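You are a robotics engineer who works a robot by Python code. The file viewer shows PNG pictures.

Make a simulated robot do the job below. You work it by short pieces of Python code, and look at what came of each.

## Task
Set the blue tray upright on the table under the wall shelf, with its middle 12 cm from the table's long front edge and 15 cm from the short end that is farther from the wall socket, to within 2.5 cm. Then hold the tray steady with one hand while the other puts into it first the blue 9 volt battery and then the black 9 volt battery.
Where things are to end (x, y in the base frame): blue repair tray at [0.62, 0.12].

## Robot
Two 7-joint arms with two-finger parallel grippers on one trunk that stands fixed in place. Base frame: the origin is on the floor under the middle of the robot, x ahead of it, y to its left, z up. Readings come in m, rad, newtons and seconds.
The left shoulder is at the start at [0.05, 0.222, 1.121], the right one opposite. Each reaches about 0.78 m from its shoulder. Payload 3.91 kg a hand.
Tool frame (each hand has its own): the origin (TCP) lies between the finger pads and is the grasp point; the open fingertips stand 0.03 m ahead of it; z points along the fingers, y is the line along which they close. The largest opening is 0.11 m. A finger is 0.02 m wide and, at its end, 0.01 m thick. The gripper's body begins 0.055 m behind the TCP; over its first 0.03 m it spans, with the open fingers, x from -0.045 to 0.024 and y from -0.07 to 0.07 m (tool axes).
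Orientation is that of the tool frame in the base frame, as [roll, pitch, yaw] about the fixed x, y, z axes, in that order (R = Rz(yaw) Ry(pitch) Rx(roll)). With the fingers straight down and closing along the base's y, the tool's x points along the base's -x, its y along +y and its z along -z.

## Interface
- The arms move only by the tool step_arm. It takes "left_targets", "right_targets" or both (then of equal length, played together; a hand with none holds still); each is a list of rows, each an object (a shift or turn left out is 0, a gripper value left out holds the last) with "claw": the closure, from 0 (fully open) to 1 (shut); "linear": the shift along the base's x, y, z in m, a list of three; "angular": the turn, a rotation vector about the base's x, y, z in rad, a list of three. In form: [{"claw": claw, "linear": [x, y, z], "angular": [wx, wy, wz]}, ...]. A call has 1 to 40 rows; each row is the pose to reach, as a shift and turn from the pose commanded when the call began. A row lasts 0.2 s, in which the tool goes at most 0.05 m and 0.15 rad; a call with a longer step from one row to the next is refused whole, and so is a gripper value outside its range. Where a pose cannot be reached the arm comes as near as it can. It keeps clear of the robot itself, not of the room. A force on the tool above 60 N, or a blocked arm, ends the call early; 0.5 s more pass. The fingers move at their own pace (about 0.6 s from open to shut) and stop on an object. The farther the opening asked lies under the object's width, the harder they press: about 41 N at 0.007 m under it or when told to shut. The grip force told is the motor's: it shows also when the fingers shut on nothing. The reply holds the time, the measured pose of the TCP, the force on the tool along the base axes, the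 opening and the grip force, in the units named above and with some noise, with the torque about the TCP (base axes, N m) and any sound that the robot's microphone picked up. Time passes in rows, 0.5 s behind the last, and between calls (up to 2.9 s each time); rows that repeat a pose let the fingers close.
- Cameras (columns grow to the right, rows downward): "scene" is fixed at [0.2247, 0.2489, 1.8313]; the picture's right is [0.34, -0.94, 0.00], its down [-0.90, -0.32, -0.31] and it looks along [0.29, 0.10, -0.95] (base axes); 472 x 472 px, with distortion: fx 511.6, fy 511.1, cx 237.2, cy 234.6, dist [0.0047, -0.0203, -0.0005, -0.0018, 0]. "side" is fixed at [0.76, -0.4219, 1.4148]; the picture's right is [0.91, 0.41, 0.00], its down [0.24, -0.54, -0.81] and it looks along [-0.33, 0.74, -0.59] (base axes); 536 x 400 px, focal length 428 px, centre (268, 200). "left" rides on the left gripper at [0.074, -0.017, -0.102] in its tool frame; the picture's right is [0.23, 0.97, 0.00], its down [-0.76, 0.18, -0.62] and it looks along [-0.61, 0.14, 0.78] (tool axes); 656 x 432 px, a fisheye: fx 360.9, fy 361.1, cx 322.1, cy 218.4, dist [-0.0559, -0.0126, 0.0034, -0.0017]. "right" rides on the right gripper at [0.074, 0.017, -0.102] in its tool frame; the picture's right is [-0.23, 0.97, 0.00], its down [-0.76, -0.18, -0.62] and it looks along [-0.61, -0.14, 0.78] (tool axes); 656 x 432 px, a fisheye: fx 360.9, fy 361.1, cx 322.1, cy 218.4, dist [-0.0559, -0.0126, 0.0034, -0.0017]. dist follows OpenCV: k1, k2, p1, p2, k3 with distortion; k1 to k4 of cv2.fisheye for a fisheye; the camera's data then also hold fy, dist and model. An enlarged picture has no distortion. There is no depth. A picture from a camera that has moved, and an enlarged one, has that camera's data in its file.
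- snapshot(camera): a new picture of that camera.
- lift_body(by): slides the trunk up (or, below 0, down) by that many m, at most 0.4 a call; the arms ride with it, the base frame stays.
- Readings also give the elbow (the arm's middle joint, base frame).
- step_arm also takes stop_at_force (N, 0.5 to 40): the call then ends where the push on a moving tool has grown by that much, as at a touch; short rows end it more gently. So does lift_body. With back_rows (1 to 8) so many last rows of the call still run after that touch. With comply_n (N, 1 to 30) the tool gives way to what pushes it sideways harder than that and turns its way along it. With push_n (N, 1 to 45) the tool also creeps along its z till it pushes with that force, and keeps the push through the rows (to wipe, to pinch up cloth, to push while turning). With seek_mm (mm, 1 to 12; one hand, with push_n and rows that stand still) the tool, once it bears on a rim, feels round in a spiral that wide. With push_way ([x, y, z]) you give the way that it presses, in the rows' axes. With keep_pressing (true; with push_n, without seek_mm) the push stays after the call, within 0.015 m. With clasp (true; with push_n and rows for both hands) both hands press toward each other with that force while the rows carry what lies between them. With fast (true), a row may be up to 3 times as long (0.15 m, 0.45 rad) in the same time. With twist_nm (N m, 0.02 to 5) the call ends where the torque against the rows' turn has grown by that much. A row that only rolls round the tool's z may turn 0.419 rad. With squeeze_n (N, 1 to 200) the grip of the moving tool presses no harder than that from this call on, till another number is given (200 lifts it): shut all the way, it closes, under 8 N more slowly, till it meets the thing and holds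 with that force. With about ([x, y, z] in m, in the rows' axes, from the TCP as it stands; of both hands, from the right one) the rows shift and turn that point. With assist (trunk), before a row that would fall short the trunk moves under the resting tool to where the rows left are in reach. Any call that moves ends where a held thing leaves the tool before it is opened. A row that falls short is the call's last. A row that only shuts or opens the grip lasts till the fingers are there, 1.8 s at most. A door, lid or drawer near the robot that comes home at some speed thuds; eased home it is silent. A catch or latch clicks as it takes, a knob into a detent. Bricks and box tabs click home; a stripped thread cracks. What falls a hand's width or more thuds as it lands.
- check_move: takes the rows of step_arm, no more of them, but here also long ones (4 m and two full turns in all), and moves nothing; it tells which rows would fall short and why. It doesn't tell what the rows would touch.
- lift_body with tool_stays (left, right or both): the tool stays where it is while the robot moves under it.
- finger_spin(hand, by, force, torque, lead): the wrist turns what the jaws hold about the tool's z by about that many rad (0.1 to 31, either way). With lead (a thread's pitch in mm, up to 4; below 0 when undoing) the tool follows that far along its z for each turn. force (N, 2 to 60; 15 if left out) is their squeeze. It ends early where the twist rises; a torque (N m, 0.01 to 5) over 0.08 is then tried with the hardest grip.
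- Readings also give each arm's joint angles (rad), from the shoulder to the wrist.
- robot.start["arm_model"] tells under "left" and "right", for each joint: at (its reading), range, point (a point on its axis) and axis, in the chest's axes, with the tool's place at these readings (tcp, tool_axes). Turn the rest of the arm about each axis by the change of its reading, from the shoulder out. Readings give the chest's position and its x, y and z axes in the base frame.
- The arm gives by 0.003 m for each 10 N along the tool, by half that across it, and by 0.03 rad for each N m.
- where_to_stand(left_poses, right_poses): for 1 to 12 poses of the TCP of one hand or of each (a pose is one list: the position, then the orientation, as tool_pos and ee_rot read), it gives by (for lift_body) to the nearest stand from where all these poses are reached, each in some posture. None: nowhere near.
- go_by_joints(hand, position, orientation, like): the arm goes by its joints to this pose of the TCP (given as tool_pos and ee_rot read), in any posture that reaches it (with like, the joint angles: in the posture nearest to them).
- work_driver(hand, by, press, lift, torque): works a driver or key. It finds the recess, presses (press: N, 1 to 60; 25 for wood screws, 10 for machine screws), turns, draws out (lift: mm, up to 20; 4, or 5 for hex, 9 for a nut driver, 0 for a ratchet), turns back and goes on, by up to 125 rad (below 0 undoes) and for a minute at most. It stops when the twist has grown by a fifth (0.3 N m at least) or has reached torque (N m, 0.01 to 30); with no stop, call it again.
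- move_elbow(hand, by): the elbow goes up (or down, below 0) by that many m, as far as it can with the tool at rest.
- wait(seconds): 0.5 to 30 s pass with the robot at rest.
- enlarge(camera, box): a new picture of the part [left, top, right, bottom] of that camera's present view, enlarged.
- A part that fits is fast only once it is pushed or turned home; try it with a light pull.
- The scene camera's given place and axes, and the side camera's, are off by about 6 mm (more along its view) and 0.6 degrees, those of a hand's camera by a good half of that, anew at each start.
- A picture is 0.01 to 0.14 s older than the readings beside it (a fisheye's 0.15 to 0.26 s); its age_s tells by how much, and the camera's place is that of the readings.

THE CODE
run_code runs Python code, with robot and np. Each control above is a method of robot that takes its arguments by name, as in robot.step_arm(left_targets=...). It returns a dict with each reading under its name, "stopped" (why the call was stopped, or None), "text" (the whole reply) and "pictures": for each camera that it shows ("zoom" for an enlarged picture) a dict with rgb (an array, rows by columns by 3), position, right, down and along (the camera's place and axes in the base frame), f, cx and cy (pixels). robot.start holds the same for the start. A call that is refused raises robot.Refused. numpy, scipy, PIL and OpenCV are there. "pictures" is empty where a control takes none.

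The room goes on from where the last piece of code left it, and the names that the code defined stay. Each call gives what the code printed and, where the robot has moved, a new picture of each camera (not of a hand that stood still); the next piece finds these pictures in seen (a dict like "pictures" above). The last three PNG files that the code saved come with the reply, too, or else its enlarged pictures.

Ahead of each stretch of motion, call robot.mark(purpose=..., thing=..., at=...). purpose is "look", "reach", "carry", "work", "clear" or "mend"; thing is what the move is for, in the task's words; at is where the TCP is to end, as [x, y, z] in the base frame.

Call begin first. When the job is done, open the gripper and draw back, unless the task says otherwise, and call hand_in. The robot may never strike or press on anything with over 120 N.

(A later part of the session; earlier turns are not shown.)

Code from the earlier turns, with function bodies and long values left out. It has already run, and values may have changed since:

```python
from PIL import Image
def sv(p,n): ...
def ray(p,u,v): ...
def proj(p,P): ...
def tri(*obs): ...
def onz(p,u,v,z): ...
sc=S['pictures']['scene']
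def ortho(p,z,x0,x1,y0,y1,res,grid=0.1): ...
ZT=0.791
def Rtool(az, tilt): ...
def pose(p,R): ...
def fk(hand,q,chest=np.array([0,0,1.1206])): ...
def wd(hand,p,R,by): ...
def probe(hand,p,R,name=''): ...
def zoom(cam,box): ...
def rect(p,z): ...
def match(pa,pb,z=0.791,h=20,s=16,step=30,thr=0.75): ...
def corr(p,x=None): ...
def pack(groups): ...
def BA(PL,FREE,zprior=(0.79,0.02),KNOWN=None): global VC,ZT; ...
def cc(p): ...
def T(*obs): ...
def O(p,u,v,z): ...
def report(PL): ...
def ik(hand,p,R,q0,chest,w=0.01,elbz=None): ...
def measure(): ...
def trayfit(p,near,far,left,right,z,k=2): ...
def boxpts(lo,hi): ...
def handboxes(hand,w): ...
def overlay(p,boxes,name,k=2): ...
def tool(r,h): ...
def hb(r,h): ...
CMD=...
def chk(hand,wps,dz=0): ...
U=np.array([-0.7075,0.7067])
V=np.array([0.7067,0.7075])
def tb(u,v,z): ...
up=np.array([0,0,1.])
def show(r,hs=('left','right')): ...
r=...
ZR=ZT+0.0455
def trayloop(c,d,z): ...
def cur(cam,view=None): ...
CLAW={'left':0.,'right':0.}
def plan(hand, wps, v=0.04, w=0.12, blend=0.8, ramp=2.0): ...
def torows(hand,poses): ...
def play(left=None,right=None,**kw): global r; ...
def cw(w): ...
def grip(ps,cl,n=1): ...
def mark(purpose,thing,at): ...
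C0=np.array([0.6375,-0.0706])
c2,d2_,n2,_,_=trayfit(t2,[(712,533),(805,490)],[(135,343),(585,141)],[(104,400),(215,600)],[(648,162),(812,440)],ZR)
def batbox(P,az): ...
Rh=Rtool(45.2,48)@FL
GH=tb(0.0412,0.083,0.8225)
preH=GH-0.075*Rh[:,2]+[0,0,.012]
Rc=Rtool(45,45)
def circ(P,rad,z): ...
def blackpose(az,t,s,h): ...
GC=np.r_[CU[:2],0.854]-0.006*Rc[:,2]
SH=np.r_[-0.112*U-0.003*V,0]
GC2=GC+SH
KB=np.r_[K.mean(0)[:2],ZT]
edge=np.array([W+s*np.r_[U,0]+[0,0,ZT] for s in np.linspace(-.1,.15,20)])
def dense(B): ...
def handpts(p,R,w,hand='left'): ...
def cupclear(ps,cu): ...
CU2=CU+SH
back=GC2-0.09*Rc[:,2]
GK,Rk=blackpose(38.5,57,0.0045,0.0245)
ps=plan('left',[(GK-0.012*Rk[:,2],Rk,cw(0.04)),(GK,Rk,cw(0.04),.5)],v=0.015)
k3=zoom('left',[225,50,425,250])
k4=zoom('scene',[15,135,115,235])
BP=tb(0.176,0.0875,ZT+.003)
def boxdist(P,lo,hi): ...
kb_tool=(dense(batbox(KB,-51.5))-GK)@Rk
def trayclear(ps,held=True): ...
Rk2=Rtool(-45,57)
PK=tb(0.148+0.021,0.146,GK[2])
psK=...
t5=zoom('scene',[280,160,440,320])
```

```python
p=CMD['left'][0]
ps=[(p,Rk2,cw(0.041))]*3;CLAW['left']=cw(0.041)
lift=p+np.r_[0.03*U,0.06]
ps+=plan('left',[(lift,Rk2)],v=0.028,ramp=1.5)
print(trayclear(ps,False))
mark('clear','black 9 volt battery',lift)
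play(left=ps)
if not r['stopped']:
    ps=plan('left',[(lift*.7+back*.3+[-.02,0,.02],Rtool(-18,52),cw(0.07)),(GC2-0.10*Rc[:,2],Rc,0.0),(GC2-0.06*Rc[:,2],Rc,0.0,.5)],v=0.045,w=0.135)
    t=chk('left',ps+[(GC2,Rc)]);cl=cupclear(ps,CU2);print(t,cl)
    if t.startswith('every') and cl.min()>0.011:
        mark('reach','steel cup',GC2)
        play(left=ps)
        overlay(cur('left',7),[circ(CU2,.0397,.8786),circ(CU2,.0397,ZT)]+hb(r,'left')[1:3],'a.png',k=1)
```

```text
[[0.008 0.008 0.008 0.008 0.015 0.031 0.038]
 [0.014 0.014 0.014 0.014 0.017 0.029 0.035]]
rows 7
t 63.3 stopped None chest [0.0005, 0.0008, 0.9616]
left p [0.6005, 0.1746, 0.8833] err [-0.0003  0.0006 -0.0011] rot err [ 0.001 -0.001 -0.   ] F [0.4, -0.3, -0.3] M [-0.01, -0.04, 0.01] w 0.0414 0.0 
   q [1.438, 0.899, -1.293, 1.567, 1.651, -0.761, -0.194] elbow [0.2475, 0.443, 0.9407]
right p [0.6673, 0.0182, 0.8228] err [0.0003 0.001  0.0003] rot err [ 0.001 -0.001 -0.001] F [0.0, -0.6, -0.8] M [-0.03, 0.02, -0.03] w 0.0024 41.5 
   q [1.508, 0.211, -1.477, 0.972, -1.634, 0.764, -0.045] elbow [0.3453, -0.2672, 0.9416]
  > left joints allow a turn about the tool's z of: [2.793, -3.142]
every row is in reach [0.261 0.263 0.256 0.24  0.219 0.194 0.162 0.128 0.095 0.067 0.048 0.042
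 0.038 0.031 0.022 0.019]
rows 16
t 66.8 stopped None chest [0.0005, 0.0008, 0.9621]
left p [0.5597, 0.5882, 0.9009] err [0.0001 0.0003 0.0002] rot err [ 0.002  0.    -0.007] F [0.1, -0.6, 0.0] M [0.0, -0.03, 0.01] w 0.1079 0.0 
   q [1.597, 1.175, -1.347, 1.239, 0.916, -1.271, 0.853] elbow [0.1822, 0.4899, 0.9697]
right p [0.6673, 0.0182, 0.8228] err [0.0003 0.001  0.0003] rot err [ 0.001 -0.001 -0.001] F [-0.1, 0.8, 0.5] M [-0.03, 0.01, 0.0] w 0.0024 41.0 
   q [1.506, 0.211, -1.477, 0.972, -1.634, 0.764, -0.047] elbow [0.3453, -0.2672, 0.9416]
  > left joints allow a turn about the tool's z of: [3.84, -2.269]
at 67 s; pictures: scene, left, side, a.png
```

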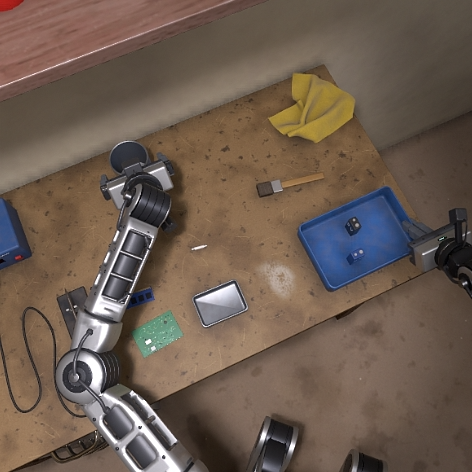

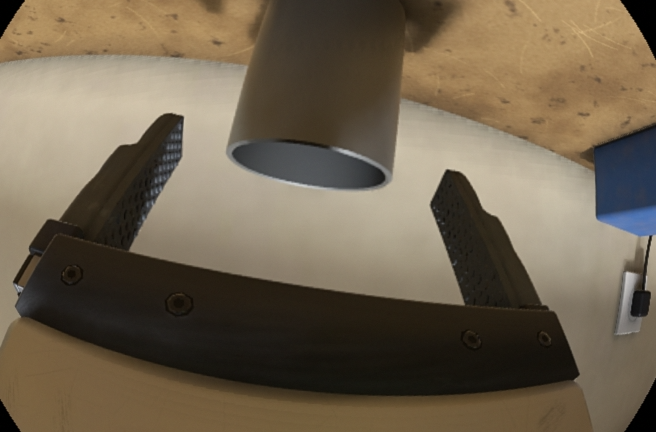

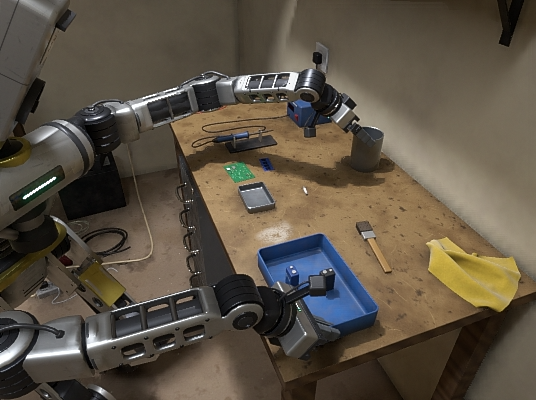

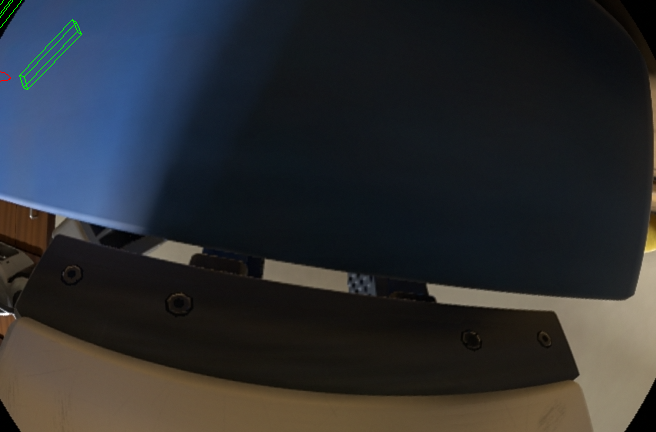

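```python
ps=plan('left',[(GC2,Rc,0.0)],v=0.025)
mark('reach','steel cup',GC2)
play(left=grip(ps,1.0,2))
if not r['stopped'] and 0.074<r['left_width']<0.081:
    ps=plan('left',[(GC2-SH*.08+.012*up,Rc,None,.5),(GC+SH*.05+.012*up,Rc),(GC,Rc,None,.3)],v=0.025,blend=0.6)
    mark('carry','steel cup',GC)
    play(left=ps)
```

```text
rows 7
t 69.4 stopped None chest [0.0005, 0.0008, 0.9613]
left p [0.5898, 0.6178, 0.8586] err [ 0.0002 -0.0001  0.0004] rot err [0.002 0.001 0.001] F [-0.1, -0.1, 0.3] M [0.03, 0.02, 0.03] w 0.0778 40.7 
   q [1.56, 1.063, -1.421, 0.963, 0.958, -1.086, 0.782] elbow [0.2141, 0.471, 0.9631]
right p [0.6673, 0.0182, 0.8228] err [0.0003 0.001  0.0003] rot err [ 0.001 -0.001 -0.001] F [-0.1, 0.0, 0.3] M [-0.01, -0.01, 0.0] w 0.0024 40.8 
   q [1.508, 0.211, -1.477, 0.972, -1.634, 0.766, -0.045] elbow [0.3453, -0.2672, 0.9416]
  > left joints allow a turn about the tool's z of: [3.84, -2.269]
rows 9
t 71.5 stopped None chest [0.0006, 0.0009, 0.9613]
left p [0.5116, 0.6989, 0.858] err [-0.0009 -0.0003 -0.0002] rot err [ 0.001 -0.    -0.   ] F [-0.5, -0.1, -1.4] M [-0.02, 0.0, -0.04] w 0.0778 41.3 
   q [1.517, 1.302, -1.363, 1.021, 1.068, -1.014, 0.59] elbow [0.151, 0.5023, 0.9605]
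right p [0.6673, 0.0182, 0.8228] err [0.0003 0.001  0.0003] rot err [ 0.001 -0.001 -0.001] F [-0.8, -0.1, -0.6] M [-0.05, -0.01, 0.0] w 0.0024 41.3 
   q [1.508, 0.213, -1.477, 0.972, -1.634, 0.764, -0.045] elbow [0.3453, -0.2672, 0.9416]
  > left joints allow a turn about the tool's z of: [3.491, -2.443]
at 72 s; pictures: scene, left, side
```

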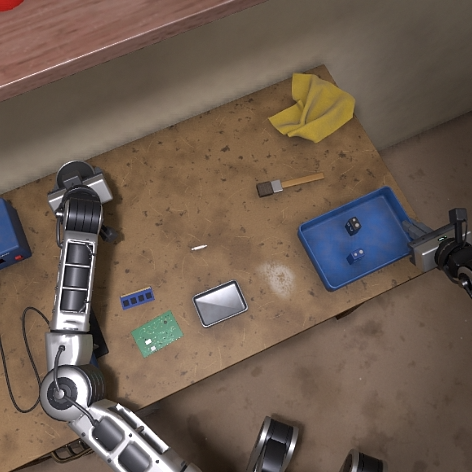

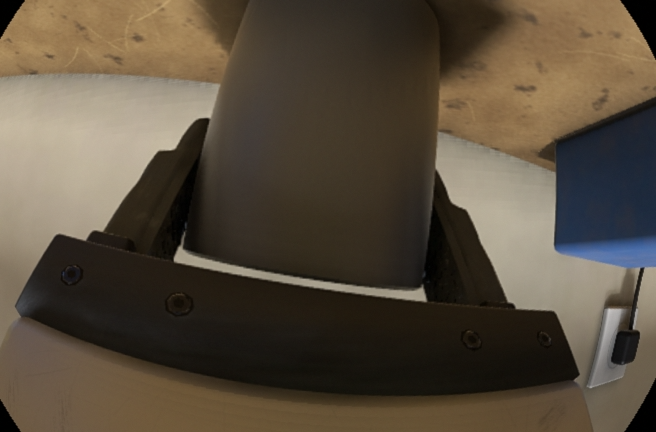

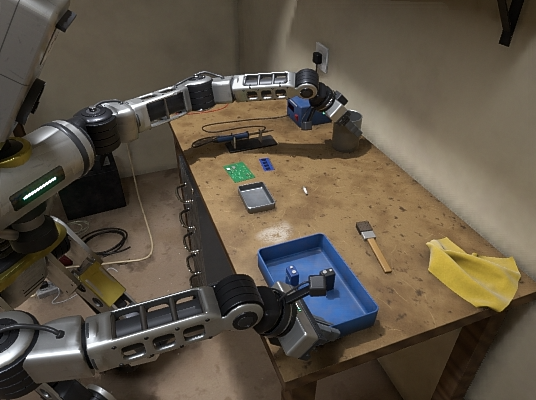

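```python
ps=[(GC,Rc,0.0)]*2;CLAW['left']=0.0
endL=GC-0.18*Rc[:,2]
ps+=plan('left',[(endL,Rc)],v=0.04)
t=chk('left',ps);print(t)
if t.startswith('every'):
    mark('clear','steel cup',endL);play(left=ps)
ps=[(GH,Rh,cw(0.03))]*2;CLAW['right']=cw(0.03)
endR=GH-0.16*Rh[:,2]+0.03*up
ps+=plan('right',[(preH,Rh,cw(0.04)),(endR,Rh,0.0)],v=0.035)
t=chk('right',ps);print(t)
if t.startswith('every'):
    mark('clear','blue tray',endR);play(right=ps)
t6=zoom('scene',[280,160,440,320]);overlay(t6,[trayloop(np.array([.617,.12]),d2_,ZR)],'a.png')
t7=zoom('side',[240,215,400,360]);sv(t7,'b.png')
now=robot.snapshot(camera='scene')['pictures']['scene']['rgb']
Image.fromarray(np.concatenate([sc['rgb'],now,np.clip(np.abs(now.astype(int)-sc['rgb'])*3,0,255).astype(np.uint8)],1)).save('c.png')
```

```text
every row is in reach
rows 9
t 73.9 stopped None chest [0.0011, 0.0001, 0.9611]
left p [0.4208, 0.6114, 0.9863] err [-0.0017  0.0022  0.0008] rot err [0.001 0.001 0.   ] F [0.4, -0.3, 0.2] M [-0.03, -0.02, -0.02] w 0.11 0.0 
   q [1.705, 1.531, -1.166, 1.614, 1.026, -1.546, 0.723] elbow [0.0785, 0.5182, 0.9718]
right p [0.6673, 0.0182, 0.8228] err [0.0003 0.001  0.0003] rot err [ 0.001 -0.001 -0.001] F [-0.3, 0.0, -0.2] M [-0.03, 0.0, -0.01] w 0.0024 40.7 
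   q [1.508, 0.211, -1.477, 0.972, -1.634, 0.764, -0.045] elbow [0.3453, -0.2672, 0.9416]
  > left joints allow a turn about the tool's z of: [3.665, -2.269]
every row is in reach
rows 10
t 76.5 stopped None chest [0.0011, 0.0001, 0.9612]
left p [0.4212, 0.6116, 0.9858] err [-0.0013  0.0024  0.0003] rot err [-0.001  0.001 -0.   ] F [-0.3, 0.5, 0.1] M [0.02, 0.01, -0.03] w 0.11 0.0 
   q [1.703, 1.529, -1.166, 1.613, 1.026, -1.545, 0.723] elbow [0.0785, 0.5182, 0.9718]
right p [0.5827, -0.0666, 0.9607] err [-0.0005  0.0005  0.0011] rot err [-0.001 -0.006 -0.005] F [-0.8, -0.2, 1.0] M [0.0, 0.0, -0.04] w 0.1099 0.0 
   q [1.733, 0.607, -1.391, 1.511, -1.581, 1.018, 0.166] elbow [0.3017, -0.3776, 1.0042]
  > right joints allow a turn about the tool's z of: [2.793, -3.142]
at 77 s; pictures: scene, right, left, side, a.png, b.png, c.png
```

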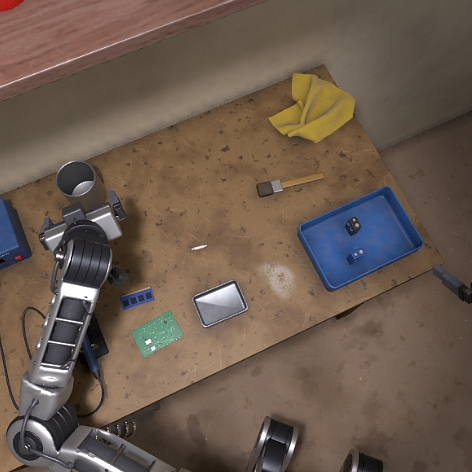

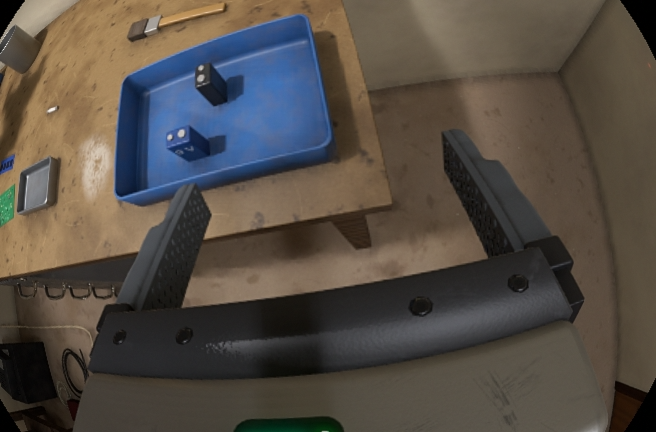

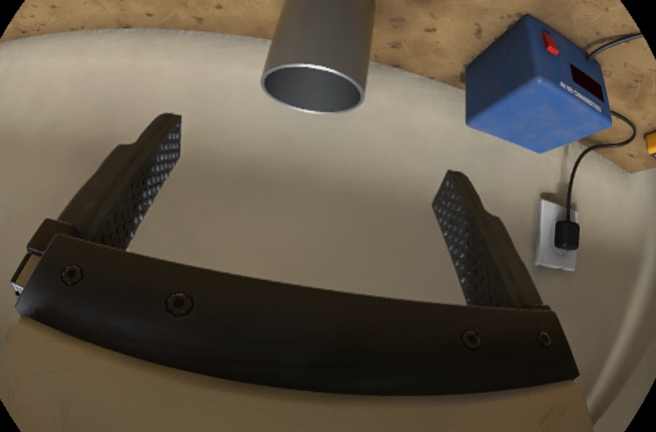

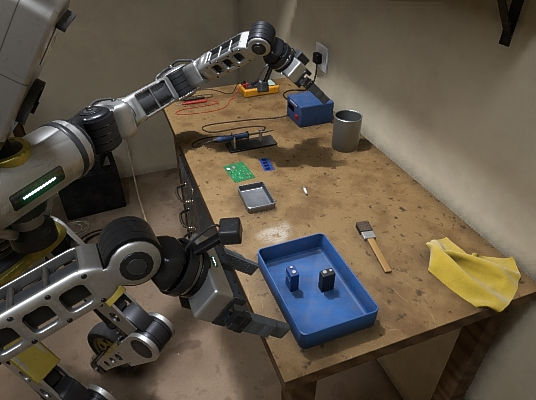

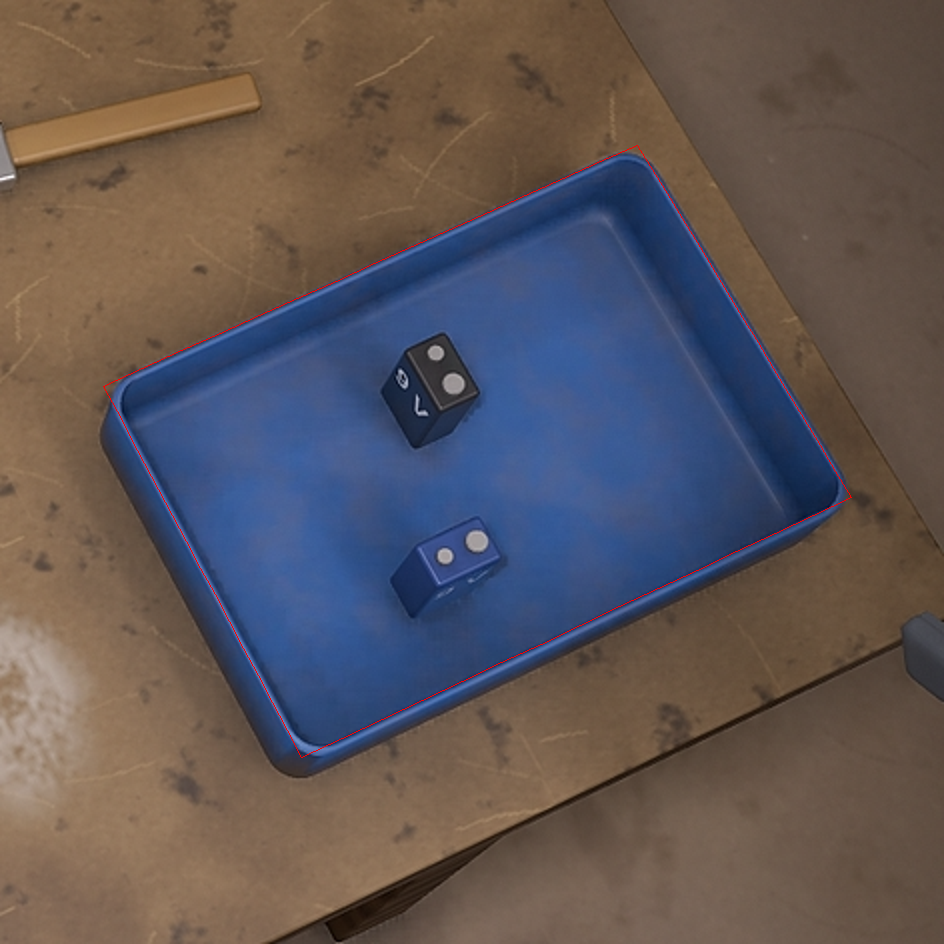

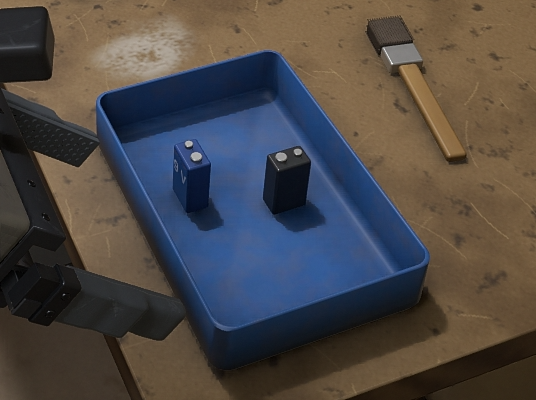

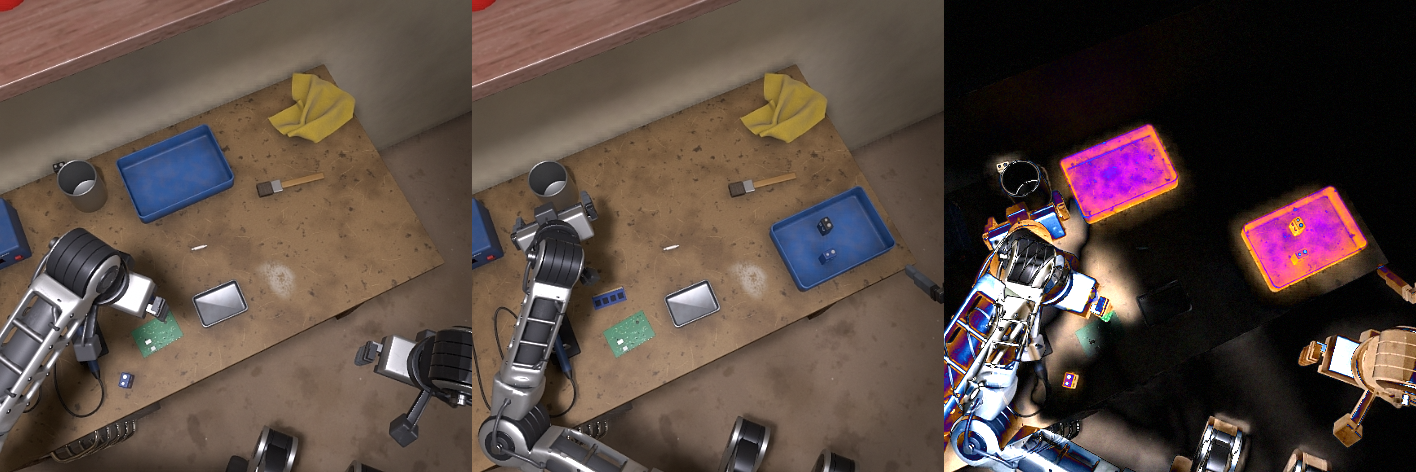

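Request:
hand_in()

```text
Handed in.
```

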